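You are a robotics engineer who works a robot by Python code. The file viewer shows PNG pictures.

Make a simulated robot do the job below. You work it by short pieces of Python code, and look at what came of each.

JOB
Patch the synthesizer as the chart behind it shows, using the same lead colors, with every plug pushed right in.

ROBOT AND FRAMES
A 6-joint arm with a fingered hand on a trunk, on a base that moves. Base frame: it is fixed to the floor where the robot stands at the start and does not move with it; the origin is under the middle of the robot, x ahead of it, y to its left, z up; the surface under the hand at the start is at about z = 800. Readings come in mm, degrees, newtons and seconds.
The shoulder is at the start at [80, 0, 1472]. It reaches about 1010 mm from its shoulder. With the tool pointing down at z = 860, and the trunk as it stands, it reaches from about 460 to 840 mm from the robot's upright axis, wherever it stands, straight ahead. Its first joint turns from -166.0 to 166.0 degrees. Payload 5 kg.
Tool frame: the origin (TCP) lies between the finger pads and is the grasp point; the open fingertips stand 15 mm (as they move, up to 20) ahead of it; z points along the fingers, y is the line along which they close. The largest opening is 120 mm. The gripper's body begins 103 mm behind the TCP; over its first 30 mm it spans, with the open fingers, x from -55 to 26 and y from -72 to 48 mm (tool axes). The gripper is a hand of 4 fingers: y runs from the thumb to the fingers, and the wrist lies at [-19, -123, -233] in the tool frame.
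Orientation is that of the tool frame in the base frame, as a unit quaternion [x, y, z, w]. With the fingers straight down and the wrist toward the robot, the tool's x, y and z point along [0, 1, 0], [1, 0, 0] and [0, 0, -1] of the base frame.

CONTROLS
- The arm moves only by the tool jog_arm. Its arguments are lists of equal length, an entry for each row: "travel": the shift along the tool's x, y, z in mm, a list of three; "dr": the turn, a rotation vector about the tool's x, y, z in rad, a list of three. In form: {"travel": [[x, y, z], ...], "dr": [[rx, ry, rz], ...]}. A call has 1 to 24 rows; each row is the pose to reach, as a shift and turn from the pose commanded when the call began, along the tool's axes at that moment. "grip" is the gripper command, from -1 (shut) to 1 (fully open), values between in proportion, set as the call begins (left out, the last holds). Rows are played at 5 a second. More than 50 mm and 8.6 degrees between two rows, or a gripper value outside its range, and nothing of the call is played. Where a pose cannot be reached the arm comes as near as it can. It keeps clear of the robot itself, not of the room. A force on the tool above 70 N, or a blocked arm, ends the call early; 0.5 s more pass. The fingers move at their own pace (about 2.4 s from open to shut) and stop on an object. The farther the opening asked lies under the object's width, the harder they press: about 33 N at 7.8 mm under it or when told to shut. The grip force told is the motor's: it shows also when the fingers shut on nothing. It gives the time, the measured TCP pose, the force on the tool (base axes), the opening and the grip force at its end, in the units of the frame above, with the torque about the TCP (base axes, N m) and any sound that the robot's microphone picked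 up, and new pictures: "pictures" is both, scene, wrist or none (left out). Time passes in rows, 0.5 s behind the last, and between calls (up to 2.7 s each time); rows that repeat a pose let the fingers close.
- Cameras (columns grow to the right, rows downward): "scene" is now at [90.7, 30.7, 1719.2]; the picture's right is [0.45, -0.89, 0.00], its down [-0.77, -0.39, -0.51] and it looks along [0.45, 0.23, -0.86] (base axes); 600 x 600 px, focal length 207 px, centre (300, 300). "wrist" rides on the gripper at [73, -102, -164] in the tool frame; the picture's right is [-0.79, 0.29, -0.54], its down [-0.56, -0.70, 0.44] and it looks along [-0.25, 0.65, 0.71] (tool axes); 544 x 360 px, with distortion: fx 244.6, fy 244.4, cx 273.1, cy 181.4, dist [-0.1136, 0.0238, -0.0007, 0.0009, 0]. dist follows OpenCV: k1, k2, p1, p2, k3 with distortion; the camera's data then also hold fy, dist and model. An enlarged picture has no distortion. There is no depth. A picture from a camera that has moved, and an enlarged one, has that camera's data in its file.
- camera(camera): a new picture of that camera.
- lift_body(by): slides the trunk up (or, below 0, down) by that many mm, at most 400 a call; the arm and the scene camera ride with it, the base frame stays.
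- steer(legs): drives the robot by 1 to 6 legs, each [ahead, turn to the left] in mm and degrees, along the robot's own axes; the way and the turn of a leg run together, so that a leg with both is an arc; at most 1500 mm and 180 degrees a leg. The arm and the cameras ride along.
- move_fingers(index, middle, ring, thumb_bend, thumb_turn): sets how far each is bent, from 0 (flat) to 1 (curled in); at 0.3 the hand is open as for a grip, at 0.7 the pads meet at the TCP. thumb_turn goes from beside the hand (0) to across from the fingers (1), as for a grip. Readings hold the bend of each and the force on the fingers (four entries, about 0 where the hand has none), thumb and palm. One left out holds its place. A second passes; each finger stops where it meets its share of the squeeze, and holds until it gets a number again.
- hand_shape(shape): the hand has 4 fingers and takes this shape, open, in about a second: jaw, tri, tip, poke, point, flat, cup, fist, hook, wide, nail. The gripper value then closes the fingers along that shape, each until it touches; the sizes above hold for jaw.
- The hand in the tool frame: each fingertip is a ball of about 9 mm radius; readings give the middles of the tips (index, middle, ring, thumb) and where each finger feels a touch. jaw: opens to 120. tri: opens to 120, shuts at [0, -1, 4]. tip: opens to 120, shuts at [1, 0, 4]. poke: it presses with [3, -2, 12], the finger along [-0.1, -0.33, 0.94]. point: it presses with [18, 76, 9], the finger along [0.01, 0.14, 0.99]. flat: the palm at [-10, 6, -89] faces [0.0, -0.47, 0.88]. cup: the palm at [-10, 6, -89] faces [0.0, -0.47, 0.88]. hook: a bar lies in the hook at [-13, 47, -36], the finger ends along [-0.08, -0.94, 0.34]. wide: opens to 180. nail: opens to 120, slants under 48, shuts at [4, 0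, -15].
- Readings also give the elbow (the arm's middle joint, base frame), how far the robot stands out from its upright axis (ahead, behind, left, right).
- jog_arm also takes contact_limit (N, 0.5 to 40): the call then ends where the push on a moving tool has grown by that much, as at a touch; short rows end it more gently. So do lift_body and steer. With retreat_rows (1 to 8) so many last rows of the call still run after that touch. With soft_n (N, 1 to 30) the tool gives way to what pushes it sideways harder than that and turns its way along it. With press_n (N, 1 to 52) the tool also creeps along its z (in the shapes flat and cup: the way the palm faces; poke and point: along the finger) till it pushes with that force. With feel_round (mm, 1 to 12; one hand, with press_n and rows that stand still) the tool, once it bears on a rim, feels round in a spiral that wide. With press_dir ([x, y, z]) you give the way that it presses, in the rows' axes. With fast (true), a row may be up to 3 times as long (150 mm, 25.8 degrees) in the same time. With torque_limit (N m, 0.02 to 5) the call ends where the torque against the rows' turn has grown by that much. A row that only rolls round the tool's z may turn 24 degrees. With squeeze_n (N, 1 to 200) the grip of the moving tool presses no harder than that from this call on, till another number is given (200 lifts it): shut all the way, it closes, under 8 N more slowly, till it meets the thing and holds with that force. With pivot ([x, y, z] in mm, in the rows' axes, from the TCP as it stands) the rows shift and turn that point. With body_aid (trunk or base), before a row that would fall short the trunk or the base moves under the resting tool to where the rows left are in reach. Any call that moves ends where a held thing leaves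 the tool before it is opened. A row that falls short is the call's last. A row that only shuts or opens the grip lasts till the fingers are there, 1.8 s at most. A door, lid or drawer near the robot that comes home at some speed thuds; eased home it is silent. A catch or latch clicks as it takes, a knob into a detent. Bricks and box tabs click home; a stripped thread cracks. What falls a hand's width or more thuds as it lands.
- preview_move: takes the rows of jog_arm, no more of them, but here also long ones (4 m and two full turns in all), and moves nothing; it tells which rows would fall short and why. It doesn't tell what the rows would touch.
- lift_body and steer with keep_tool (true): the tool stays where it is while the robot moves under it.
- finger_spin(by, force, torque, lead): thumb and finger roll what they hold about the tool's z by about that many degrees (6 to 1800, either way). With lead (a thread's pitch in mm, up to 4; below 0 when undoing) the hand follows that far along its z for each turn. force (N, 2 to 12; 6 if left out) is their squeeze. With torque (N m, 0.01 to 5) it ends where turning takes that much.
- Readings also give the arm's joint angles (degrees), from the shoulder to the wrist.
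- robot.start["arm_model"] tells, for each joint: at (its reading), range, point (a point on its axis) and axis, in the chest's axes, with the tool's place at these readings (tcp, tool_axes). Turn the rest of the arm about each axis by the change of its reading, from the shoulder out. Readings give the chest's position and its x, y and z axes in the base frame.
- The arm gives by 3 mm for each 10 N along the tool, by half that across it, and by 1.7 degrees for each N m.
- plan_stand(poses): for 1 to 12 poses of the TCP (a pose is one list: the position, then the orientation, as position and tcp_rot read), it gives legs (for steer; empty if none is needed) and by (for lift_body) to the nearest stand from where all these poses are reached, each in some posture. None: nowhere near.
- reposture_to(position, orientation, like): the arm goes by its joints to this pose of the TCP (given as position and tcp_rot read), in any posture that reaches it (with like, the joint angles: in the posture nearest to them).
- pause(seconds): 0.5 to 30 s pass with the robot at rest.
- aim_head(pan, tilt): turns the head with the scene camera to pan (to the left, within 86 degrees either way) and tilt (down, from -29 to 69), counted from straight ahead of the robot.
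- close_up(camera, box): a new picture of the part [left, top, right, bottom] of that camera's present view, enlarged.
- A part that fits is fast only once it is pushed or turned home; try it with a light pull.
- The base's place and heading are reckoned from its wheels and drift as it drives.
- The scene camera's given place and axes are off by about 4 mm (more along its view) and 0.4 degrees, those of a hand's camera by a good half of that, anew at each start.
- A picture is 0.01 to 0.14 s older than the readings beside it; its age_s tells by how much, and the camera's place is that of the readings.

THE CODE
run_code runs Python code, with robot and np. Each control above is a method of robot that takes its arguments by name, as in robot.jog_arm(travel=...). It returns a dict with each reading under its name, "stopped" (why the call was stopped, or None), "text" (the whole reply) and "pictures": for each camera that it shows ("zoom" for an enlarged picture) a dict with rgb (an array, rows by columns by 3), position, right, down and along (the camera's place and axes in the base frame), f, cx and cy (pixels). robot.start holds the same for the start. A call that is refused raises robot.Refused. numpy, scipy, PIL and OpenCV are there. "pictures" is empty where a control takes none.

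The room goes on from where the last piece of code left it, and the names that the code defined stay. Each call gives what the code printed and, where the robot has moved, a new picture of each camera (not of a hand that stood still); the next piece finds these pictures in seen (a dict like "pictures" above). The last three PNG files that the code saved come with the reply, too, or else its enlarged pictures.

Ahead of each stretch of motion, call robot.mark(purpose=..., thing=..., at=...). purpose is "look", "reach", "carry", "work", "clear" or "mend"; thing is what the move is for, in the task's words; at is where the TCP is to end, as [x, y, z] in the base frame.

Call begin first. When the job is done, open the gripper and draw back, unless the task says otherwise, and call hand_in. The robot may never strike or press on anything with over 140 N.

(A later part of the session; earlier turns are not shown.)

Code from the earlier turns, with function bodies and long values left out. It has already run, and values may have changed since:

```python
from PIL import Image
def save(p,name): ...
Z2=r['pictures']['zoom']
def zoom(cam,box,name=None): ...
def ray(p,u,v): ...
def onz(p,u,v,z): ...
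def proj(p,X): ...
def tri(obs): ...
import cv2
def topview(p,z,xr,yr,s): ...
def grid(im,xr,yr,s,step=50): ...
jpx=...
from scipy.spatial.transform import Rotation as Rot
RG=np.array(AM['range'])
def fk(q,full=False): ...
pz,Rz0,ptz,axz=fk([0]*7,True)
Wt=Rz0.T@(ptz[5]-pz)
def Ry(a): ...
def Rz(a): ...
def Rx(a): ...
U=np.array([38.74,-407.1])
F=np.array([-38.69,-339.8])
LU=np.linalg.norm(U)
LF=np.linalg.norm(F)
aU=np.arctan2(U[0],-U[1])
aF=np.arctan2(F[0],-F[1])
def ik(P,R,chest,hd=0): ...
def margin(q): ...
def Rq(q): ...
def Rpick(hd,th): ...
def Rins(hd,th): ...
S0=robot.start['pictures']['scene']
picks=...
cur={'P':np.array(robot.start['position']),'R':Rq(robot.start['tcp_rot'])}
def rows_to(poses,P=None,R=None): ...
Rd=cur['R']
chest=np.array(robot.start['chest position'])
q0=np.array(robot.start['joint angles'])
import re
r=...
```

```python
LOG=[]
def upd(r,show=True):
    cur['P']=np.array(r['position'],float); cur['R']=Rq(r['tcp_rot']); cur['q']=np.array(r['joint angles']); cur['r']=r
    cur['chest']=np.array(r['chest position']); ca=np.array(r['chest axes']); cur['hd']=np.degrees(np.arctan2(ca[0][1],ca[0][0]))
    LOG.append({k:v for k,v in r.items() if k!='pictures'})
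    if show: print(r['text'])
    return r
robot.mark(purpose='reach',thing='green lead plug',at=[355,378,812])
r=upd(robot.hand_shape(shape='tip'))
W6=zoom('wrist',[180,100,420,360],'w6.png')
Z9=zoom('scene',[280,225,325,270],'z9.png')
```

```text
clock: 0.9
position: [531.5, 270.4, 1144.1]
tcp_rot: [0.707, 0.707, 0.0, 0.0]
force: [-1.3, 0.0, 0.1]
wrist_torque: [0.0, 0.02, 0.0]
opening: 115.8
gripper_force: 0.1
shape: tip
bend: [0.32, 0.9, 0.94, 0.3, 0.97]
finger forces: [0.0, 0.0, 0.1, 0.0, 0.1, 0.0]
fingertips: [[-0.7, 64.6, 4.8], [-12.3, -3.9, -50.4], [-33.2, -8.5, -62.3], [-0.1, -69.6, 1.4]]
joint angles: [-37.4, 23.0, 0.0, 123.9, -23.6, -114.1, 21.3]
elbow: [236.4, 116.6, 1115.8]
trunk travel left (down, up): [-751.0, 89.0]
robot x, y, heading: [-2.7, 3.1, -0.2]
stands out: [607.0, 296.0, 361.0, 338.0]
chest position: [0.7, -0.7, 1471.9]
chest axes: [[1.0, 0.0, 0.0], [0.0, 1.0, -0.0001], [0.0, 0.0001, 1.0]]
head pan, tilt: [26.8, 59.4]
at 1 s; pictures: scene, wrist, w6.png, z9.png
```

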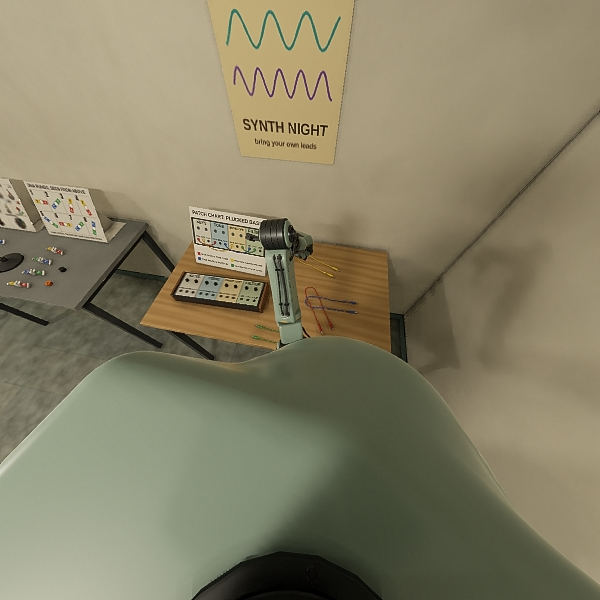

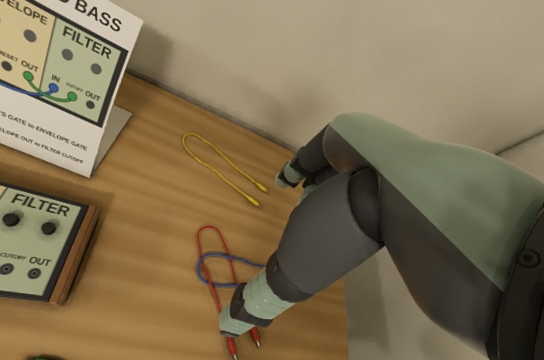

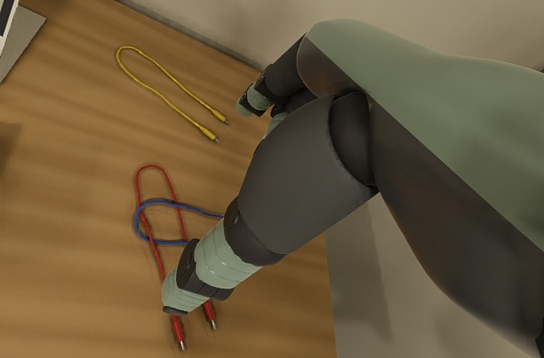

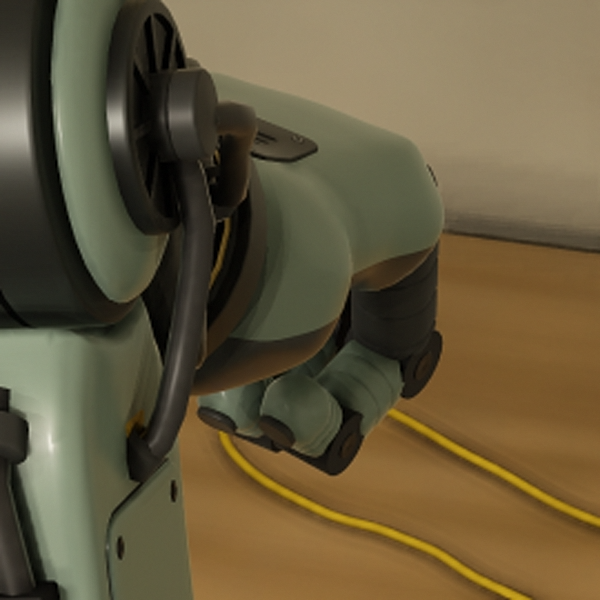

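```python
nT=np.array([0.965,0.262,0]); lT=np.array([-0.262,0.965,0]); up=np.array([0,0,1.])
J=np.array([onz(Z2,u,v,848) for u,v in jpx]); SH=17.9
def RpickB(hd,th): return Rpick(hd,th)@Rz(180)
def RinsB(hd,th): return Rins(hd,th)@Rz(180)
def elbow(q):
    r=LU*np.sin(np.radians(q[1])+aU); return np.array([80+r*np.cos(np.radians(-q[0])),r*np.sin(np.radians(-q[0])),-LU*np.cos(np.radians(q[1])+aU)])
def okq(q,cz):
    e=elbow(q); m=margin(q)
    c=max(e[0]-15,abs(e[1])-145)/5
    return min(m,c+5 if c>0 else c,(e[2]+cz-930)/5)
def best(P,R,xy,hd,zs=(1300,1350,1400,1450,1500,1550),branch=0):
    b=(-99,None,None)
    for cz in zs:
        s=ik(P,R,np.array([xy[0],xy[1],cz]),hd)
        if s:
            m=okq(s[branch],cz)
            if m>b[0]: b=(m,cz,s[branch])
    return b
TP={}
TP['gF']=(np.array([355,378,812.]),Rpick(106,35)); TP['gN']=(np.array([302,368,812.]),Rpick(106,35))
TP['g10']=(J[10]+[0,0,22],Rins(SH,35)); TP['g8']=(J[8]+[0,0,22],Rins(SH-20,35))
TP['bF']=(np.array([681,24,812.]),RpickB(-71,52)); TP['b9']=(J[9]+[0,0,22],RinsB(SH-20,52)); TP['b2']=(np.array([610,120,812.]),RpickB(-66,52)); TP['b5']=(J[5]+[0,0,22],RinsB(SH+20,52))
TP['yN']=(np.array([795,195,812.]),RpickB(-93,52)); TP['y6']=(J[6]+[0,0,22],RinsB(SH,52)); TP['y2']=(np.array([720,290,812.]),RpickB(-55,52)); TP['y1']=(J[1]+[0,0,22],RinsB(SH+30,52))
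TP['rL']=(np.array([475,117,812.]),RpickB(-136,52)); TP['r3']=(J[3]+[0,0,22],RinsB(SH,52)); TP['r2']=(np.array([500,300,812.]),RpickB(-75,52)); TP['r0']=(J[0]+[0,0,22],RinsB(SH-20,52))
res=[]
for n in (-100,-50,0,50,100,150,200):
  for t in range(0,901,75):
    for hd in (-75,-45,-15,15,45,75,105):
        xy=n*nT+t*lT
        ms=np.array([best(P,R,xy,hd,zs=(1320,1400,1480,1555))[0] for P,R in TP.values()])
        res.append(((ms>5).sum(),n,t,hd,ms))
res.sort(key=lambda r:(-r[0],-np.sum(np.minimum(r[4],15))))
print(list(TP))
for r in res[:14]: print(r[:4],np.round(r[4]).astype(int))
for grp in (slice(0,4),slice(4,8),slice(8,12),slice(12,16)):
    rr=sorted(res,key=lambda r:-r[4][grp].min()); print(list(TP)[grp])
    for r in rr[:8]: print('  ',r[1:4],np.round(r[4]).astype(int))
```

```text
['gF', 'gN', 'g10', 'g8', 'bF', 'b9', 'b2', 'b5', 'yN', 'y6', 'y2', 'y1', 'rL', 'r3', 'r2', 'r0']
(np.int64(15), 100, 300, 75) [20 22 18  7 14 16 15 13 13 19 25 28 22 14 19 -6]
(np.int64(15), 150, 450, -75) [18 12 11 18 22 15 30 25 18 19 29 13 30  6 18 -7]
(np.int64(15), 100, 450, -45) [20 14  8  6 23 17 31 20 11 18 27 16 28 12 19 -6]
(np.int64(15), 200, 525, -75) [ 26  20   9   8  25  22  31  29  18  24  32  12  34  12  16 -12]
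(np.int64(15), 150, 300, 75) [22 24 15 10 12 12 15  7 14 14 22 24 20  9 15 -8]
(np.int64(15), 150, 300, 105) [18  9 17 20 10 16  7 12 17 18  8 24  7 13 19 -6]
(np.int64(15), -50, 450, -15) [ 30  32  20  19   9  27  24  23 -99  27  17  24  16  26  31   6]
(np.int64(15), -50, 375, 45) [ 25  21  20  19   6  28  25  27 -99  29  17  37  16  27  31   6]
(np.int64(14), 150, 525, -75) [29 25 13 10 20 21 33 29 -1 25 22 21 21 16 19 -8]
(np.int64(14), 150, 525, -45) [ 27  21   9 -11  26  16  32  23  21  21  31  24  30  14  16  -3]
(np.int64(14), 200, 600, -75) [26 21  7 -3 17 21 25 32  8 31 22 22 20 20 19 -3]
(np.int64(14), 100, 225, 75) [22 27 13 -3 15  9 18 25 20 16 28 31 25 12 19 -7]
(np.int64(14), 150, 450, -45) [15 11 -1  8 22 14 29 24 15 17 32 18 32  9 13  0]
(np.int64(14), 150, 150, 105) [31 32 18  8  8  4 17 25 16 12 17 29 15  8 19 -6]
['gF', 'gN', 'g10', 'g8']
   (-100, 375, -15) [ 30  30  26  27   9  23  25  30 -99  32  15  27  20  21  32 -99]
   (-100, 375, -45) [ 30  30  28  24  -2  19  24  15 -99  16  -8  19   6  24  23 -99]
   (-100, 300, 15) [ 33  23  29  27  19  20  22  32 -99  28  20  35  17  20  33 -99]
   (-100, 300, 45) [ 29  23  26  28   8  24  26  35 -99  32  14  36  19  21  33  -5]
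   (-100, 375, 15) [ 30  30  23  26  -2  27  27  36 -99  32  16  33  19  25  33   3]
   (-100, 300, -15) [ 33  22  29  27  18  16  22  29 -99  24  20  26  17  21  31 -99]
   (200, 150, -45) [ 22  29  26  23  19   2  13   1  22   0  21  11  12  -5  19 -99]
   (-100, 300, -45) [ 32  24  28  22  20  16  24  18 -99  23   2  27  13  17  20 -99]
['bF', 'b9', 'b2', 'b5']
   (200, 525, -75) [ 26  20   9   8  25  22  31  29  18  24  32  12  34  12  16 -12]
   (150, 525, -75) [29 25 13 10 20 21 33 29 -1 25 22 21 21 16 19 -8]
   (-100, 300, 15) [ 33  23  29  27  19  20  22  32 -99  28  20  35  17  20  33 -99]
   (0, 375, 15) [ 24  19  17   6  19  20  31  21 -99  24  24  28  23  20  32   0]
   (-50, 375, 15) [ 31  24  23  16  19  24  21  28 -99  30  14  34  17  25  30   5]
   (-50, 300, 15) [ 24  16  21  17  20  19  29  31 -99  26  22  35  25  18  30   1]
   (50, 450, -45) [ 27  19  16  11  21  18  32  18 -99  17  23  14  22  11  26  -1]
   (0, 300, 45) [ 20  17  16   9  24  18  33  28 -99  25  24  31  23  20  32   0]
['yN', 'y6', 'y2', 'y1']
   (150, 525, -45) [ 27  21   9 -11  26  16  32  23  21  21  31  24  30  14  16  -3]
   (200, 600, -45) [ 22  17   3 -11  14   9  29  18  19  18  30  33  27  16  16  -6]
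   (200, 525, -45) [ 21  16  -1 -16  23  17  31  30  17  21  31  28  32   8   8  -3]
   (50, 300, 15) [12  8  6 -5 25 10 29 22 17 17 31 27 31 13 21 -6]
   (100, 450, -15) [ 22  17   6 -13  23  16  31  14  20  16  32  18  32  13  16  -1]
   (100, 300, 45) [ 17  20   7 -13  27  11  25  15  16  16  32  26  32  10  14  -4]
   (100, 225, 75) [22 27 13 -3 15  9 18 25 20 16 28 31 25 12 19 -7]
   (100, 375, 15) [ 17  15   4 -17  21  13  29  12  16  16  32  20  32  10  12  -7]
['rL', 'r3', 'r2', 'r0']
   (0, 450, 75) [  6   7  14  18 -99  26  14  16 -99  22  17  21  16  27  20  12]
   (0, 525, 45) [ 18  15  15  18 -99  25  17  10 -99  16  17  12  15  21  29  11]
   (0, 600, -15) [ 28  23  15  16 -99  25  16  11 -99  16  19  15  16  20  31  11]
   (50, 525, 75) [ 12  -1   9  18 -99  20  19  11 -99  14  17   8  13  15  15  11]
   (0, 600, -45) [ 31  26  15  18 -99  24  16  17 -99  19  13  18  12  18  32  11]
   (150, 750, -45) [ 11   6   2  13 -99   9  15 -10 -99  -5  19  12  17  10  31  10]
   (50, 675, -15) [ 15  19  10  19 -99  18  17  -4 -99   6  15  -1   9  10  32  12]
   (50, 450, 105) [ -2  -8  -1  19 -99  19  12  17 -99  19  18  18  17  23   9  12]
at 1 s; pictures: none, as the robot has not moved
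```

```python
TP['r0']=(J[0]+[0,0,22],RinsB(SH+30,52)); TP['r3']=(J[3]+[0,0,22],RinsB(SH+10,52))
main=[k for k in TP if k[0]!='y']; yel=[k for k in TP if k[0]=='y']
res=[]
for n in (-125,-100,-75,-50,-25,0):
  for t in range(275,526,25):
    for hd in (-30,-15,0,15,30):
      xy=n*nT+t*lT
      for cz in (1320,1360,1400,1440,1472):
        ms=np.array([best(*TP[k],xy,hd,zs=(cz,))[0] for k in main])
        res.append((ms.min(),n,t,hd,cz,ms))
res.sort(key=lambda r:-r[0])
print(main)
for r in res[:14]:
    xy=r[1]*nT+r[2]*lT; hv=np.array([np.cos(np.radians(r[3])),np.sin(np.radians(r[3])),0])
    yb=max((min(best(*TP[k],xy+d*hv,r[3],zs=(cz,))[0] for k in yel),d,cz) for d in (100,125,150,175,200) for cz in (1320,1360,1400,1440))
    print(r[1:5],np.round(r[5]).astype(int),np.round(yb))
```

```text
['gF', 'gN', 'g10', 'g8', 'bF', 'b9', 'b2', 'b5', 'rL', 'r3', 'r2', 'r0']
(-50, 325, 15, 1400) [12 12 12 12 14 12 18 14 24 18 13 19] [   7.  175. 1440.]
(-50, 300, 30, 1400) [12 12 12 12 14 11 18 14 23 18 13 19] [   9.  200. 1440.]
(-50, 350, -15, 1400) [12 12 12 12 13 11 19 14 21 19 14 20] [   3.  200. 1440.]
(-75, 300, 0, 1400) [12 11 13 12 13 11 19 16 16 22 15 24] [   3.  200. 1440.]
(-50, 350, -30, 1400) [12 12 12 12 11 12 19 15 17 16 14 15] [   2.  200. 1400.]
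(-50, 350, 0, 1400) [12 12 12 12 11 12 19 14 22 17 13 19] [   5.  175. 1440.]
(-75, 275, 15, 1400) [12 11 12 12 15 11 19 16 18 23 15 24] [   4.  200. 1440.]
(-25, 375, -30, 1400) [12 11 12 12 16 11 18 14 25 16 13 13] [   3.  175. 1400.]
(-25, 375, -15, 1400) [12 11 12 11 17 11 18 13 26 16 13 17] [   4.  175. 1440.]
(-75, 300, -15, 1400) [12 11 13 12 13 11 19 17 13 24 15 23] [   2.  150. 1360.]
(0, 400, -30, 1400) [12 10 12 10 19 11 17 13 25 16 13 14] [   3.  150. 1400.]
(-50, 325, 0, 1400) [12 10 12 12 18 10 18 14 25 19 13 20] [   4.  175. 1440.]
(-50, 300, 15, 1400) [12 10 12 12 20 10 17 14 25 19 13 21] [   5.  175. 1440.]
(-50, 275, 30, 1400) [12 12 12 12 20 10 18 14 25 20 13 21] [   7.  150. 1400.]
at 1 s; pictures: none, as the robot has not moved
```

```python
ZA=zoom('scene',[170,265,220,315]); ZB=zoom('scene',[195,268,245,318]); ZG=zoom('scene',[245,315,285,355])
robot.mark(purpose='reach',thing='green lead plug',at=[355,378,812])
r=upd(robot.steer(legs=[[0,-66.7],[-354,0],[0,77]]))
```

```text
clock: 10.4
position: [320.1, 670.8, 1142.1]
tcp_rot: [0.638, 0.77, 0.001, -0.001]
force: [0.1, 0.1, 0.5]
wrist_torque: [0.0, -0.03, 0.0]
opening: 115.8
gripper_force: 0.1
shape: tip
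bend: [0.32, 0.93, 0.95, 0.3, 0.97]
finger forces: [0.1, 0.0, 0.1, 0.0, 0.0, 0.0]
fingertips: [[-0.7, 64.6, 4.8], [-11.4, -3.9, -54.8], [-33.1, -7.8, -64.9], [-0.1, -69.6, 1.4]]
joint angles: [-37.5, 23.0, 0.0, 123.8, -23.7, -114.1, 21.3]
elbow: [59.9, 465.3, 1112.0]
trunk travel left (down, up): [-751.0, 89.0]
robot x, y, heading: [-151.4, 308.0, 10.9]
stands out: [607.0, 296.0, 362.0, 338.0]
chest position: [-148.9, 306.6, 1472.6]
chest axes: [[0.9825, 0.1865, 0.0], [-0.1865, 0.9825, -0.0002], [0.0, 0.0002, 1.0]]
head pan, tilt: [26.8, 59.4]
at 10 s; pictures: scene, wrist, 033_zoom.png, 034_zoom.png, 035_zoom.png
```

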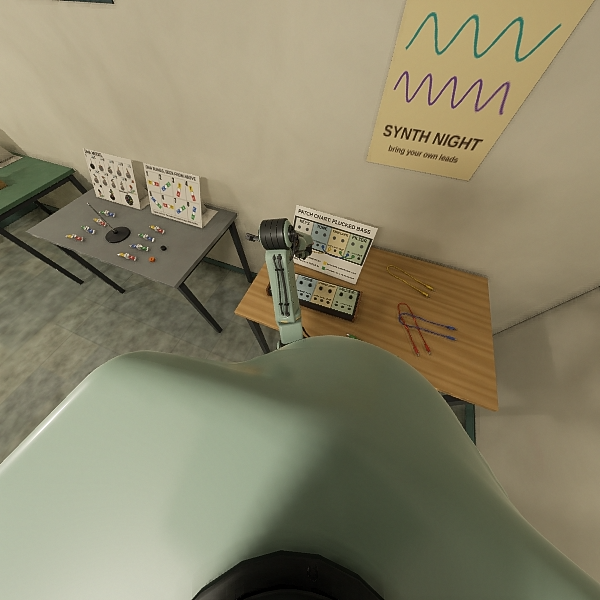

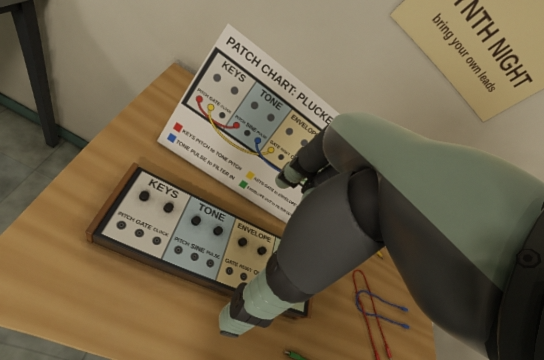

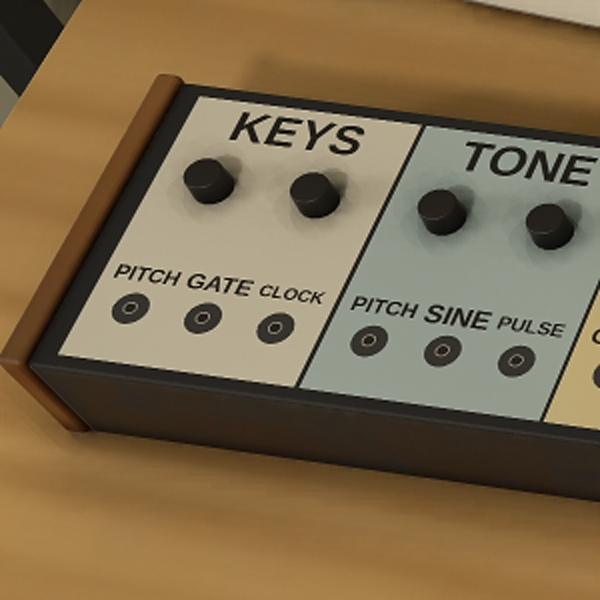

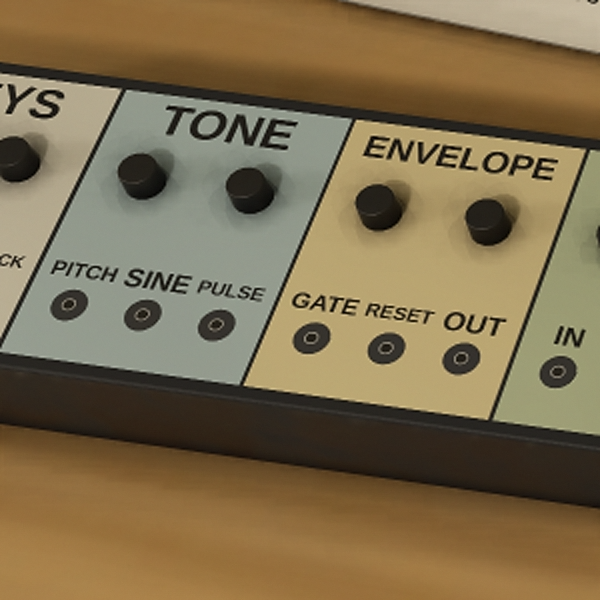

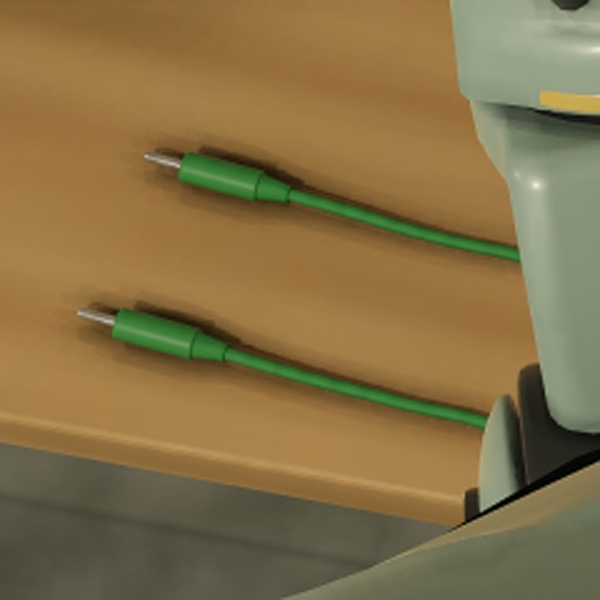

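```python
cur['chestP']=cur['chest']
S1=seen['scene']; WR1=seen['wrist']
WA=zoom('wrist',[90,180,190,270],'wa.png')
WB=zoom('wrist',[170,205,270,295],'wb.png')
SA=zoom('scene',[293,265,368,340],'sa.png')
POSE1=(cur['P'].copy(),cur['R'].copy())
for p in (WA,WB,SA): print({a:b for a,b in p.items() if a!='rgb'})
print(np.array2string(WA['right'],precision=6), r['tcp_rot'])
```

```text
{'position': array([ 207.1,  724.3, 1307.3]), 'right': array([ 0.43, -0.72,  0.54]), 'down': array([-0.58, -0.68, -0.44]), 'along': array([ 0.69, -0.13, -0.71]), 'f': 896.2, 'cx': 790.9, 'cy': 5.1, 'age_s': 0.089}
{'position': array([ 207.1,  724.3, 1307.3]), 'right': array([ 0.43, -0.72,  0.54]), 'down': array([-0.58, -0.68, -0.44]), 'along': array([ 0.69, -0.13, -0.71]), 'f': 917.4, 'cx': 480.5, 'cy': -88.9, 'age_s': 0.089}
{'position': array([ -67. ,  353.7, 1719.2]), 'right': array([ 0.61, -0.79,  0.  ]), 'down': array([-0.68, -0.52, -0.51]), 'along': array([ 0.4 ,  0.31, -0.86]), 'f': 1655.0, 'cx': 56.0, 'cy': 280.0, 'age_s': 0.109}
[ 0.4309 -0.7212  0.5424] [0.638, 0.77, 0.001, -0.001]
at 10 s; pictures: wa.png, wb.png, sa.png
```

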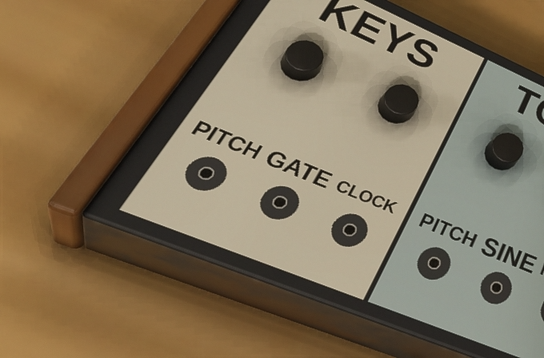

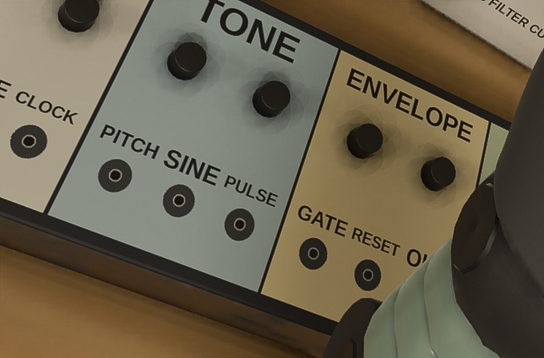

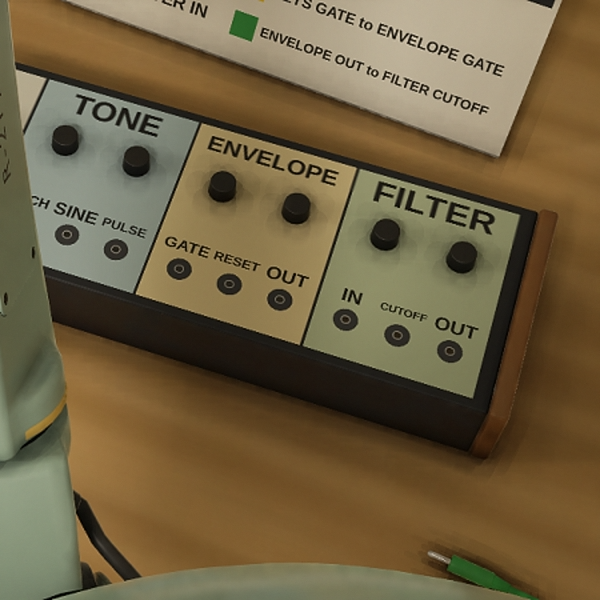

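```python
from scipy import ndimage as ndi
from scipy.optimize import least_squares
def disc(p,u,v,rad):
    im=np.asarray(p['rgb']).astype('float32').mean(2); k=4
    h=int(rad*1.6)+2; u0=int(round(u))-h; v0=int(round(v))-h
    pad=cv2.copyMakeBorder(im,h+2,h+2,h+2,h+2,cv2.BORDER_REPLICATE)
    c=pad[v0+h+2:v0+3*h+3,u0+h+2:u0+3*h+3]; c=cv2.resize(c,None,fx=k,fy=k,interpolation=cv2.INTER_CUBIC)
    yy,xx=np.mgrid[:c.shape[0],:c.shape[1]]; rr=np.hypot(xx/k-(u-u0),yy/k-(v-v0))
    dk=np.median(c[rr<rad*0.7]); br=np.percentile(c[rr>rad*1.2],60)
    m=ndi.binary_fill_holes(c<(dk+br)/2); m=ndi.binary_opening(m,iterations=3); L,n=ndi.label(m); l=L[int((v-v0)*k),int((u-u0)*k)]
    if l==0: return None
    cs,_=cv2.findContours((L==l).astype('uint8'),cv2.RETR_EXTERNAL,cv2.CHAIN_APPROX_NONE); e=cv2.fitEllipse(cs[0])
    return np.array([u0+(e[0][0]+.5)/k-.5,v0+(e[0][1]+.5)/k-.5]),np.array(e[1])/k
def jobs(p,d,rad):
    o={}
    for i,(u,v) in d.items():
        c,ax=disc(p,u,v,rad); o[i]=c+0.5
    return o
oWA=jobs(WA,{0:(206,173),1:(280,202),2:(349,230),3:(434,263),4:(496,288)},19)
oWB=jobs(WB,{2:(28,141),3:(115,175),4:(179,200),5:(239,224),6:(313,253),7:(368,275)},16)
oSA=jobs(SA,{4:(67,234),5:(116,249),6:(179,269),7:(229,284),8:(280,299),9:(345,319),10:(397,335),11:(450,351)},12)
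oZ2=jobs(Z2,dict(enumerate(jpx)),9)
for i in (4,5,6,7): print(i,tri([(WB,*oWB[i]),(SA,*oSA[i])]))
for z in (845,850,855,860):
    print(z)
    for p,o in ((WA,oWA),(WB,oWB),(SA,oSA),(Z2,oZ2)):
        X=np.array([onz(p,*o[i],z) for i in o]); print('  ',list(o)[0],X[0,:2],X[-1,:2],np.linalg.norm(np.diff(X,axis=0),axis=1),np.degrees(np.arctan2(*(X[-1]-X[0])[[1,0]]))+90)
for n,pts in (('gF',[(146,156),(181,166),(259,187),(292,194)]),('gN',[(78,313),(114,323),(194,344),(227,353)])):
    X=np.array([onz(ZG,*q,805) for q in pts]); print(n,X,np.linalg.norm(np.diff(X,axis=0),axis=1))
print('gF tip now',onz(SA,428,555,805),onz(SA,450,563,805))
```

```text
4 (array([366.5 , 678.58, 855.5 ]), [0.8, 0.8])
5 (array([376.15, 648.2 , 855.77]), [0.7, 0.7])
6 (array([388.44, 609.34, 856.06]), [0.6, 0.6])
7 (array([398.06, 579.06, 856.3 ]), [0.5, 0.5])
845
   0 [326.46 811.26] [369.4  677.83] [32.76 32.73 41.94 32.73] 17.838317191790324
   2 [346.5  748.87] [402.25 575.6 ] [41.94 32.73 32.74 41.91 32.69] 17.835989529865827
   4 [372.64 682.41] [446.62 450.86] [32.17 41.16 32.12 32.13 41.19 32.05 32.26] 17.719058181722573
   0 [329.59 823.85] [446.68 461.56] [32.18 32.13 41.19 32.15 32.16 41.16 32.15 32.15 41.19 32.01 32.27] 17.910358421484148
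850
   0 [325.17 810.31] [367.65 678.33] [32.41 32.37 41.49 32.38] 17.838317191790352
   2 [344.99 748.6 ] [400.14 577.21] [41.49 32.37 32.39 41.46 32.34] 17.835989529865813
   4 [370.13 680.53] [443.68 450.31] [31.98 40.92 31.94 31.94 40.96 31.87 32.07] 17.71905818172256
   0 [328.22 819.32] [444.64 459.1 ] [31.99 31.95 40.96 31.96 31.98 40.93 31.97 31.97 40.95 31.83 32.09] 17.910358421484148
855
   0 [323.88 809.37] [365.89 678.83] [32.05 32.02 41.04 32.03] 17.838317191790352
   2 [343.48 748.34] [398.03 578.82] [41.03 32.02 32.04 41.01 31.98] 17.835989529865827
   4 [367.61 678.65] [440.75 449.75] [31.8  40.69 31.75 31.76 40.72 31.68 31.89] 17.71905818172256
   0 [326.86 814.78] [442.61 456.63] [31.81 31.76 40.72 31.78 31.79 40.69 31.78 31.78 40.72 31.64 31.9 ] 17.910358421484133
860
   0 [322.59 808.43] [364.14 679.34] [31.7  31.66 40.58 31.67] 17.83831719179034
   2 [341.97 748.07] [395.91 580.43] [40.58 31.67 31.68 40.55 31.63] 17.835989529865813
   4 [365.1  676.77] [437.81 449.2 ] [31.61 40.45 31.57 31.58 40.49 31.5  31.71] 17.719058181722573
   0 [325.49 810.25] [440.57 454.17] [31.62 31.58 40.49 31.6  31.61 40.46 31.6  31.6  40.48 31.46 31.72] 17.910358421484148
gF [[349.03 403.65 805.  ]
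 [351.14 391.81 805.  ]
 [356.21 365.79 805.  ]
 [358.88 355.18 805.  ]] [12.03 26.5  10.94]
gN [[295.05 393.49 805.  ]
 [297.35 381.7  805.  ]
 [302.74 355.87 805.  ]
 [304.87 345.21 805.  ]] [12.01 26.39 10.87]
gF tip now [345.69 396.41 805.  ] [349.24 383.69 805.  ]
at 10 s; pictures: none, as the robot has not moved
```

```python
SOFF=np.array([0,32,64,105,137,169,210,242,274,315,347,379.])
def jacks(x0,y0,hd,z):
    d=np.array([np.sin(np.radians(hd)),-np.cos(np.radians(hd)),0]); return np.array([x0,y0,z])+SOFF[:,None]*d
J=jacks(323.8,809.3,17.84,855.3); SH=17.84
cmd={'P':cur['P'].copy(),'R':cur['R'].copy()}
def ikn(P,R,qref):
    s=ik(P,R,cur['chest'],cur['hd'])
    if not s: return None
    return min(s,key=lambda q:np.abs(q-qref).sum())
def fkw(q):
    P,R=fk(q); Rc=Rz(cur['hd']); return Rc@P+cur['chest'],Rc@R
from scipy.spatial.transform import Slerp
from scipy.interpolate import PchipInterpolator, CubicSpline
def path(way,mm=42,deg=7.5,ease=True,minrows=1):
    """smooth rows through way points [(P,R)], starting at the commanded pose"""
    W=[(cmd['P'],cmd['R'])]+[(np.array(p,float),r) for p,r in way]
    seg=[max(np.linalg.norm(W[i+1][0]-W[i][0])/mm,np.degrees(Rot.from_matrix(W[i][1].T@W[i+1][1]).magnitude())/deg,1e-3) for i in range(len(W)-1)]
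    T=np.r_[0,np.cumsum(seg)]
    fp=PchipInterpolator(T,np.array([w[0] for w in W])); fr=Slerp(T,Rot.from_matrix([w[1] for w in W]))
    ts=np.linspace(0,T[-1],801); Ps=fp(ts); Rs=fr(ts)
    ds=np.maximum(np.linalg.norm(np.diff(Ps,axis=0),axis=1)/mm,np.degrees((Rs[:-1].inv()*Rs[1:]).magnitude())/deg)+1e-9
    S=np.r_[0,np.cumsum(ds)]
    n=max(int(np.ceil(S[-1]+(1 if ease and S[-1]>1 else 0))),minrows)
    w=np.ones(n)
    if ease and n>2: w[0]=w[-1]=0.5
    sk=np.cumsum(w)/w.sum()*S[-1]; tk=np.clip(np.interp(sk,S,ts),0,T[-1]); tk[-1]=T[-1]
    return [(fp(t),fr(t).as_matrix()) for t in tk]
def check(poses,verbose=True):
    q=cur['q'].copy(); out=[]
    for P,R in poses:
        q2=ikn(P,R,q)
        if q2 is None: out.append(None); print('unreach',P); continue
        if verbose: print(np.round(P),np.round(q2[[0,1,3,4,5,6]]),'m',round(okq(q2,cur['chest'][2])),'dq',round(np.abs(q2-q).max()))
        q=q2; out.append(q2)
    return out
def preview(poses):
    t,d=rows_to(poses[:24],cmd['P'],cmd['R']); print(robot.preview_move(travel=t,dr=d)['text'].split('\n')[0])
def go(poses,show=False,**kw):
    r=None
    for i in range(0,len(poses),24):
        ch=poses[i:i+24]; t,d=rows_to(ch,cmd['P'],cmd['R'])
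        r=robot.jog_arm(travel=t,dr=d,**kw); upd(r,False)
        if r['stopped'] or 'press_n' in kw or 'soft_n' in kw or 'short' in r['text']:
            cmd['P'],cmd['R']=cur['P'].copy(),cur['R'].copy()
        else: cmd['P'],cmd['R']=np.array(ch[-1][0],float),ch[-1][1]
        if r['stopped']: break
    if show: print(r['text'])
    else: brief(r,poses[-1])
    return r
def brief(r,tg=None):
    keep=[l for l in r['text'].split('\n') if not l.startswith(('elbow','trunk travel','robot x','stands out','chest','head pan','shape','bend','tcp_rot'))]
    print('; '.join(keep))
    if tg is not None: print('  err',cur['P']-tg[0],np.degrees(Rot.from_matrix(cur['R']@tg[1].T).as_rotvec()),'chest z',cur['chest'][2])
def gripv(mm): return mm/60.-1
gF=np.array([352.9,367.5,809.]); Rg=Rpick(101,35)
Ph=gF-Rg[:,2]*64
pp=path([(Ph+[0,110,130],Slerp([0,1],Rot.from_matrix([cmd['R'],Rg]))(0.6).as_matrix()),(Ph,Rg)])
check(pp+[(gF-Rg[:,2]*4,Rg)]); preview(pp+[(gF-Rg[:,2]*4,Rg)])
```

```text
[ 325.  653. 1134.] [ -35.   20.  126.  -21. -113.   21.] m 2 dq 3
[ 333.  617. 1116.] [ -28.   16.  129.  -14. -109.   21.] m 6 dq 7
[ 341.  582. 1096.] [ -21.   11.  131.   -7. -105.   20.] m 10 dq 7
[ 348.  548. 1075.] [ -14.    7.  132.   -0. -100.   17.] m 15 dq 7
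[ 354.  515. 1051.] [ -6.   3. 131.   7. -95.  14.] m 16 dq 8
[ 358.  483. 1026.] [  1.  -0. 128.  14. -90.   9.] m 19 dq 8
[ 360.  451. 1000.] [  9.  -3. 125.  21. -86.   3.] m 22 dq 8
[360. 421. 972.] [ 16.  -4. 120.  28. -83.  -3.] m 20 dq 7
[360. 394. 943.] [ 23.  -4. 114.  35. -81. -10.] m 19 dq 7
[360. 368. 911.] [ 29.  -4. 107.  41. -80. -17.] m 20 dq 7
[360. 343. 878.] [ 34.  -2.  98.  45. -80. -24.] m 22 dq 9
[360. 331. 861.] [ 36.  -1.  93.  48. -79. -28.] m 23 dq 5
[353. 365. 812.] [ 32.  -3.  87.  49. -71. -31.] m 22 dq 9
every row is in reach
at 10 s; pictures: scene, wrist
```

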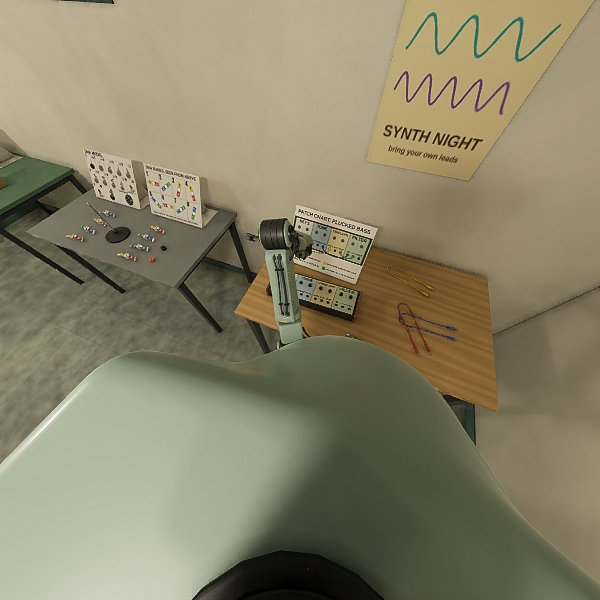

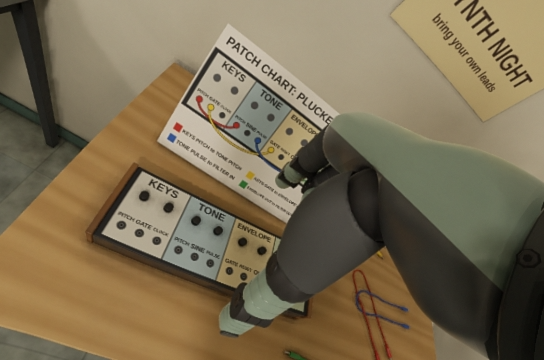

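```python
robot.mark(purpose='reach',thing='green lead plug',at=gF.tolist())
r=go(pp,grip=gripv(28))
```

```text
clock: 13.4; position: [360.6, 329.7, 859.8]; force: [-0.4, 0.9, 1.0]; wrist_torque: [0.01, -0.03, 0.04]; opening: 24.3; gripper_force: 0.1; finger forces: [0.1, 0.0, 0.0, 0.0, 0.0, 0.0]; fingertips: [[1.7, 22.1, 4.8], [-11.3, -3.0, -56.1], [-33.2, -8.0, -66.0], [-0.7, -23.8, 3.6]]; joint angles: [36.1, -0.5, 0.0, 93.1, 47.5, -79.5, -28.1]; joints allow a turn about the tool's z of: [110.0, -130.0]
  err [ 0.7  -1.77 -1.63] [-0.12  0.04  0.16] chest z 1472.6
at 13 s; pictures: scene, wrist
```

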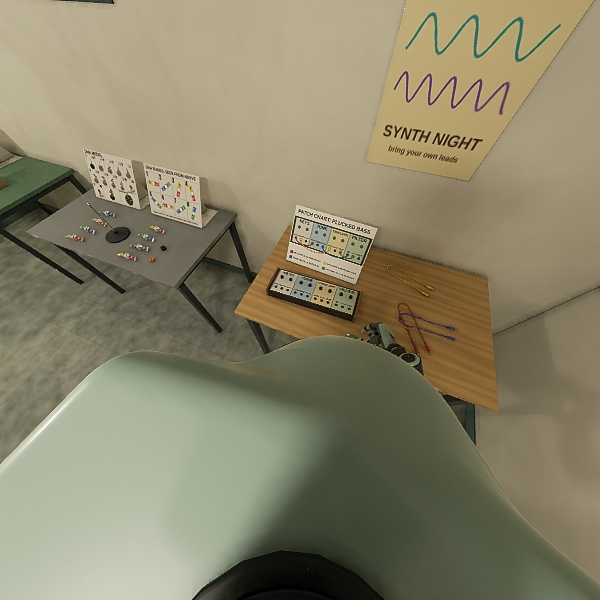

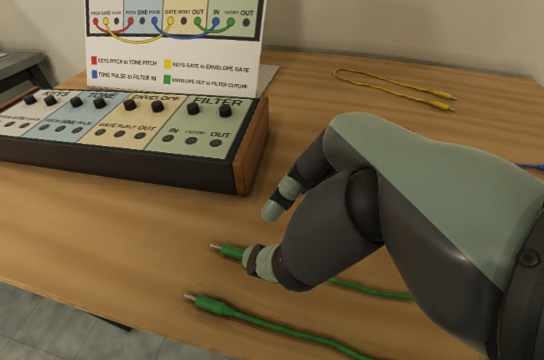

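```python
WC=zoom('wrist',[180,185,320,320],'wc.png')
WD=zoom('wrist',[90,100,240,170],'wd.png')
WE=zoom('wrist',[200,225,275,275],'we.png')
SB=zoom('scene',[265,255,370,360])
POSE2=(cur['P'].copy(),cur['R'].copy())
for p in (WC,seen['wrist']): print({a:b for a,b in p.items() if a!='rgb'})
def camtool(p,P=None,R=None):
    P=cur['P'] if P is None else P; R=cur['R'] if R is None else R
    return R.T@(p['position']-P), R.T@np.column_stack([p['right'],p['down'],p['along']])
np.set_printoptions(precision=3)
print(camtool(WC)); print(camtool(WA,*POSE1))
```

```text
{'position': array([ 267.5,  276.4, 1037.4]), 'right': array([ 0.47, -0.88, -0.  ]), 'down': array([-0.65, -0.34, -0.68]), 'along': array([ 0.6 ,  0.32, -0.73]), 'f': 612.2, 'cx': 334.1, 'cy': -9.1, 'age_s': 0.111}
{'position': array([ 267.5,  276.4, 1037.4]), 'right': array([ 0.47, -0.88, -0.  ]), 'down': array([-0.65, -0.34, -0.68]), 'along': array([ 0.6 ,  0.32, -0.73]), 'f': 244.6, 'cx': 273.1, 'cy': 181.4, 'fy': 244.4, 'dist': array([-0.11,  0.02, -0.  ,  0.  ,  0.  ]), 'model': 'radial', 'age_s': 0.111}
(array([  73.425, -101.857, -165.179]), array([[-0.788, -0.561, -0.254],
       [ 0.286, -0.699,  0.656],
       [-0.545,  0.444,  0.711]]))
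(array([  74.036, -101.044, -165.019]), array([[-0.787, -0.562, -0.254],
       [ 0.289, -0.7  ,  0.653],
       [-0.545,  0.44 ,  0.714]]))
at 13 s; pictures: wc.png, wd.png, we.png
```

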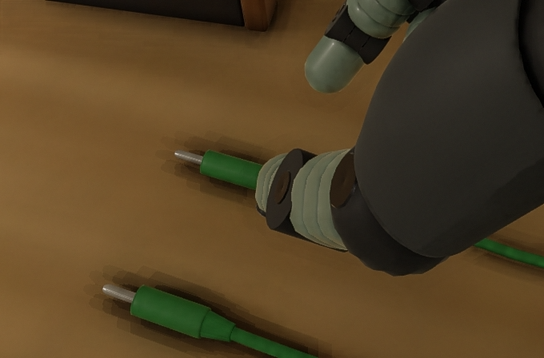

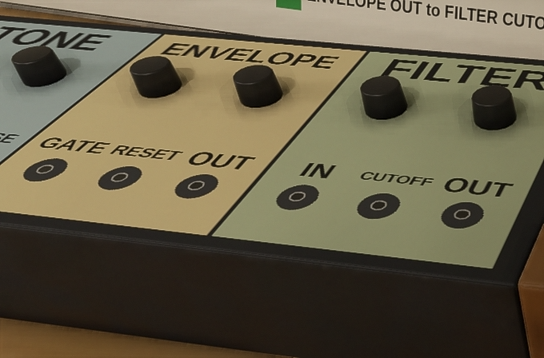

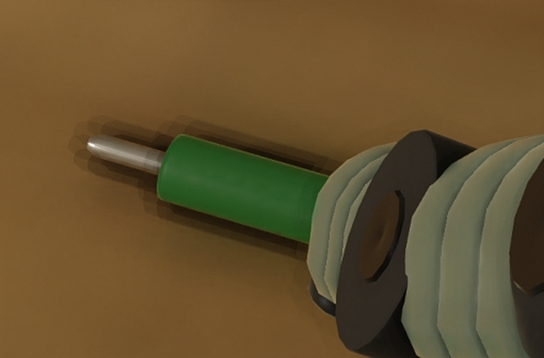

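```python
def disc2(p,u,v,ra,rb=None):
    im=np.asarray(p['rgb']).astype('float32').mean(2); k=4; rb=rb or ra
    h=int(ra*1.5)+2; u0=int(round(u))-h; v0=int(round(v))-h
    pad=cv2.copyMakeBorder(im,h+2,h+2,h+2,h+2,cv2.BORDER_REPLICATE)
    c=pad[v0+h+2:v0+3*h+3,u0+h+2:u0+3*h+3]; c=cv2.resize(c,None,fx=k,fy=k,interpolation=cv2.INTER_CUBIC)
    yy,xx=np.mgrid[:c.shape[0],:c.shape[1]]; rr=np.hypot(xx/k-(u-u0),yy/k-(v-v0))
    dk=np.percentile(c[rr<rb*0.9],40); br=np.percentile(c[rr>ra*1.15],70)
    m=ndi.binary_fill_holes(c<(dk+br)/2); m=ndi.binary_opening(m,iterations=6); L,n=ndi.label(m); l=L[int((v-v0)*k),int((u-u0)*k)]
    if l==0: return None,None
    cs,_=cv2.findContours((L==l).astype('uint8'),cv2.RETR_EXTERNAL,cv2.CHAIN_APPROX_NONE); e=cv2.fitEllipse(cs[0])
    return np.array([u0+(e[0][0]+.5)/k,v0+(e[0][1]+.5)/k]),np.array(e[1])/k
oWD={}
for i,(u,v) in {6:(45,170),7:(120,178),8:(196,186),9:(298,197),10:(378,205),11:(462,215)}.items():
    c,ax=disc2(WD,u,v,22,11); oWD[i]=c; print(i,c,ax,proj(WD,J[i]))
def fitpanel(obs,z=None):
    def f(x):
        Jx=jacks(x[0],x[1],x[2],x[3] if z is None else z); e=[]
        for p,o in obs:
            for i,c in o.items():
                oo,d=ray(p,*c); v=Jx[i]-oo; e+=list(v-d*(v@d))
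        return np.array(e)
    s=least_squares(f,[J[0,0],J[0,1],SH,J[0,2]]); return s.x,np.sqrt(np.mean(s.fun**2))*1.7
for o in ([(WA,oWA),(WB,oWB)],[(WD,oWD)],[(WA,oWA),(WB,oWB),(WD,oWD)],[(SA,oSA)]):
    x,e=fitpanel(o); print(x,e,jacks(*x)[10])
print(tri([(SA,428,555),(WE,88,145)]),tri([(SA,450,563),(WE,168,168)]))
for z in (803,805,807,809,811):
    a=onz(WE,88,145,z); b=onz(WE,168,168,z); c=onz(WE,312,208,z)
    n=[onz(WC,*q,z) for q in ((103,289),(137,299.5),(206,321),(234,335))]
    print(z,a,b,np.degrees(np.arctan2(*(a-c)[[1,0]])),'N',n[0],n[1],np.linalg.norm(n[1]-n[2]),'sep',np.linalg.norm(n[0]-a))
print('sep scene',np.linalg.norm(onz(ZG,146,156,805)-onz(ZG,78,313,805)))
```

```text
6 [ 45.457 170.027] [19.202 45.42 ] [ 41.303 173.759]
7 [120.013 178.118] [20.34  44.836] [115.822 181.907]
8 [196.613 186.413] [21.436 44.214] [192.239 190.262]
9 [297.623 197.416] [22.924 43.119] [293.037 201.283]
10 [378.642 206.208] [24.2  43.08] [374.062 210.143]
11 [462.5  215.34] [25.427 42.428] [457.24  219.237]
[323.793 809.276  17.827 855.371] 0.026626368683166143 [430.024 478.936 855.371]
[325.395 807.862  17.822 856.578] 0.048885255127174045 [431.599 477.515 856.578]
[323.224 808.784  18.342 855.241] 0.7165267807709548 [432.418 479.413 855.241]
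[329.189 811.553  17.704 848.625] 0.04158568283081342 [434.714 480.987 848.625]
(array([348.089, 396.701, 800.418]), [0.3, 0.3]) (array([351.473, 383.826, 799.681]), [0.2, 0.2])
803 [347.529 395.52  803.   ] [350.12  382.256 803.   ] 101.37635775784564 N [292.562 385.034 803.   ] [295.518 371.821 803.   ] 26.592690385494027 sep 55.95864219515437
805 [346.846 394.504 805.   ] [349.415 381.353 805.   ] 101.37635775784564 N [292.348 384.107 805.   ] [295.279 371.007 805.   ] 26.36579029688054 sep 55.48117937778959
807 [346.164 393.488 807.   ] [348.71 380.45 807.  ] 101.37635775784575 N [292.134 383.18  807.   ] [295.039 370.193 807.   ] 26.138890208267163 sep 55.003716560424756
809 [345.481 392.471 809.   ] [348.006 379.546 809.   ] 101.37635775784568 N [291.92  382.253 809.   ] [294.8   369.379 809.   ] 25.91199011965373 sep 54.52625374306
811 [344.798 391.455 811.   ] [347.301 378.643 811.   ] 101.37635775784571 N [291.707 381.327 811.   ] [294.561 368.564 811.   ] 25.685090031040296 sep 54.04879092569522
sep scene 54.92147026894991
at 13 s; pictures: none, as the robot has not moved
```

```python
np.set_printoptions(precision=2)
def hv(hd): return np.array([np.cos(np.radians(hd)),np.sin(np.radians(hd)),0.])
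front=np.array([349.2,381.1,805.5]); aw=hv(101.4)
Rg=Rpick(101.4-4,35); mid=np.array([0.5,-0.7,4.2])
pin=front-16*aw; pin[2]=809.3
Pg=pin-Rg@mid; print(Pg)
pp=path([(Pg+[0,0,22]-aw*8,Rg),(Pg+[0,0,6],Rg)],mm=25)
r=go(pp)
WF=zoom('wrist',[215,190,315,270],'wf.png')
```

```text
[353.42 362.71 812.45]
clock: 14.6; position: [354.8, 362.6, 819.5]; force: [-0.2, 0.2, -0.3]; wrist_torque: [0.0, 0.0, 0.01]; opening: 24.9; gripper_force: 0.0; finger forces: [0.1, 0.1, 0.0, 0.0, 0.1, 0.0]; fingertips: [[1.2, 23.8, 5.8], [-12.3, -3.5, -55.2], [-33.2, -8.0, -66.0], [-0.7, -23.8, 3.6]]; joint angles: [31.5, -4.0, 0.0, 89.8, 47.3, -69.1, -27.5]; joints allow a turn about the tool's z of: [120.0, -100.0]
  err [ 1.38 -0.11  1.05] [-0.2   0.27  0.34] chest z 1472.6
at 15 s; pictures: scene, wrist, wf.png
```

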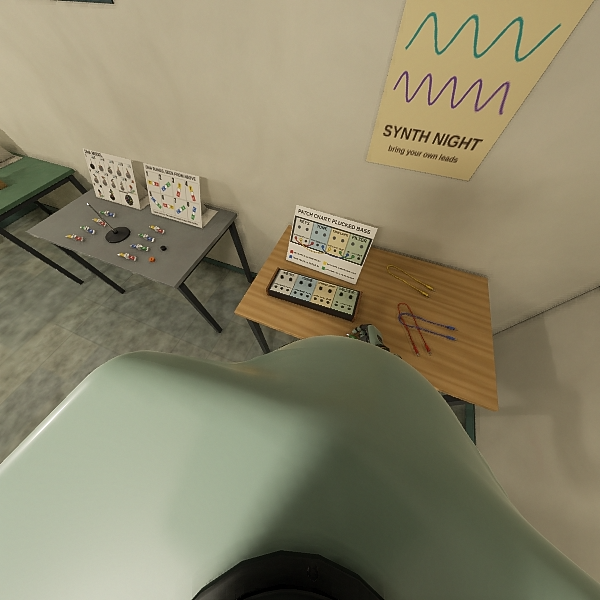

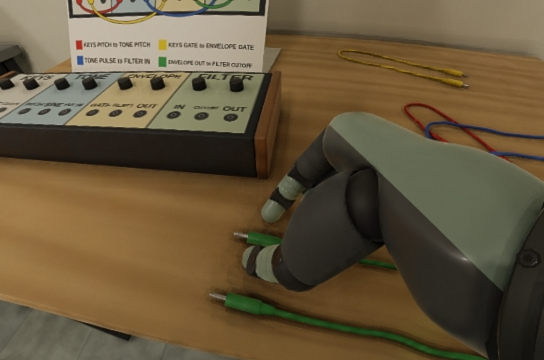

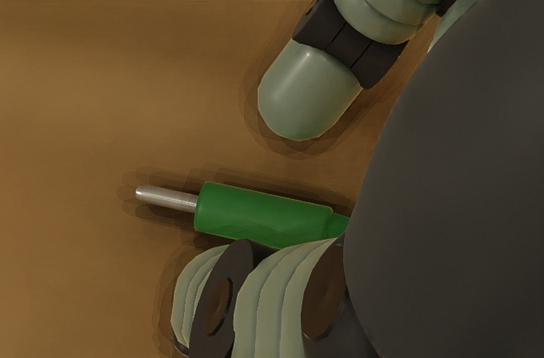

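```python
def tipsw():
    return [cur['P']+cur['R']@np.array(t) for t in cur['r']['fingertips']]
def overlay(p,name,pts=(),balls=True,scale=2):
    im=cv2.resize(np.asarray(p['rgb']).astype('uint8'),None,fx=scale,fy=scale,interpolation=cv2.INTER_CUBIC)
    if balls:
        for k in (0,3):
            X=tipsw()[k]; c=proj(p,X)*scale; rr=9*p['f']/((X-p['position'])@p['along'])*scale
            cv2.circle(im,(int(c[0]),int(c[1])),int(rr),(255,255,0),1,cv2.LINE_AA)
    for X in pts:
        c=proj(p,X)*scale; cv2.drawMarker(im,(int(round(c[0])),int(round(c[1]))),(255,0,255),cv2.MARKER_CROSS,9,1)
    Image.fromarray(im).save(name)
print(tipsw()[0],tipsw()[3],pin)
print(onz(WF,136,192,805.5),onz(WF,203,207,805.5),onz(WF,327,231,805.5))
print(tri([(WF,136,192),(WE,88,145)]))
overlay(WF,'ov.png',[front,front+13.4*aw,front-26.5*aw,front-16*aw])
```

```text
[377.78 370.06 815.3 ] [331.   360.86 816.27] [352.36 365.42 809.3 ]
[345.39 395.3  805.5 ] [347.96 381.26 805.5 ] [353.32 356.42 805.5 ]
(array([350.51, 399.95, 794.36]), [0.0, 0.0])
at 15 s; pictures: ov.png
```

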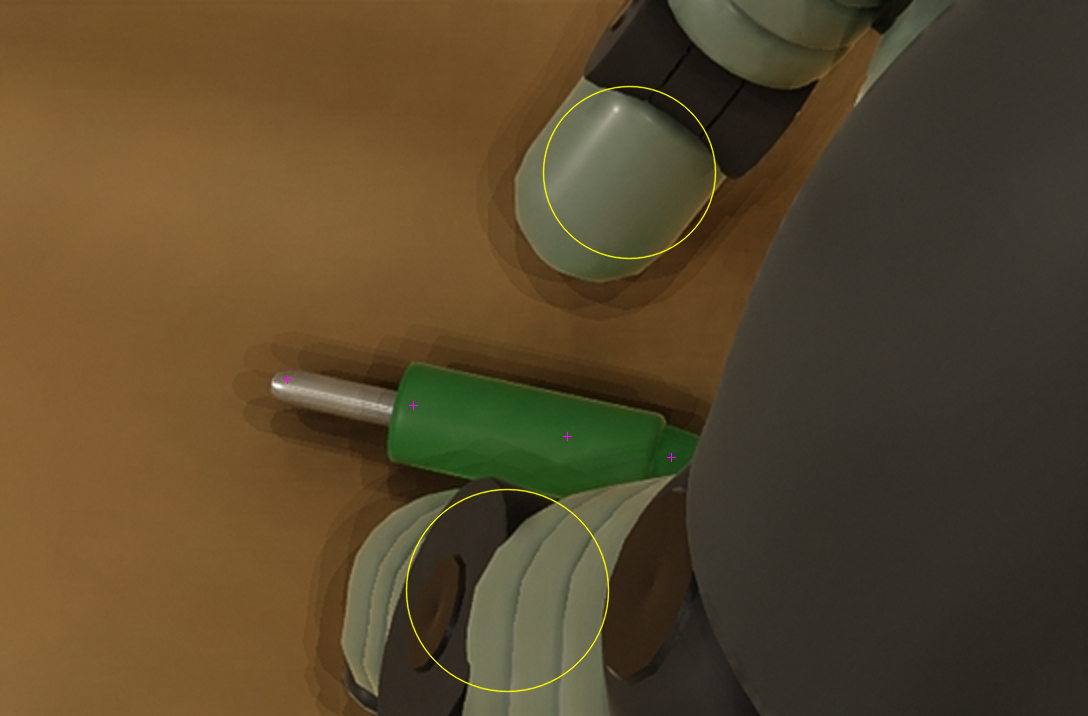

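```python
P1=cmd['P']-1.5*aw
r=go([(P1+[0,0,-4],cmd['R']),(P1+[0,0,-6],cmd['R']),(P1+[0,0,-8],cmd['R']),(P1+[0,0,-10],cmd['R']),(P1+[0,0,-12],cmd['R'])],contact_limit=3)
print(tipsw()[0],tipsw()[3])
WG=zoom('wrist',[215,190,315,270],'wg.png')
```

```text
clock: 15.7; position: [354.4, 359.9, 816.4]; force: [-0.3, -0.2, -0.2]; wrist_torque: [0.0, -0.01, -0.02]; opening: 27.9; gripper_force: 0.0; finger forces: [0.1, 0.1, 0.1, 0.0, 0.0, 0.0]; fingertips: [[1.2, 23.8, 5.8], [-12.3, -3.5, -55.2], [-33.2, -8.0, -66.0], [0.1, -23.8, 3.0]]; joint angles: [31.6, -3.8, 0.0, 89.0, 47.4, -68.8, -27.9]; joints allow a turn about the tool's z of: [130.0, -100.0]; stopped in row 3: the force on the tool changed by as much as was asked; the commanded pose now lies on the row's line, as far along as the tool got
  err [ 0.68 -1.34  9.95] [-0.2   0.16  0.14] chest z 1472.6
[377.42 367.28 812.25] [330.56 358.56 814.07]
at 16 s; pictures: scene, wrist, wg.png
```

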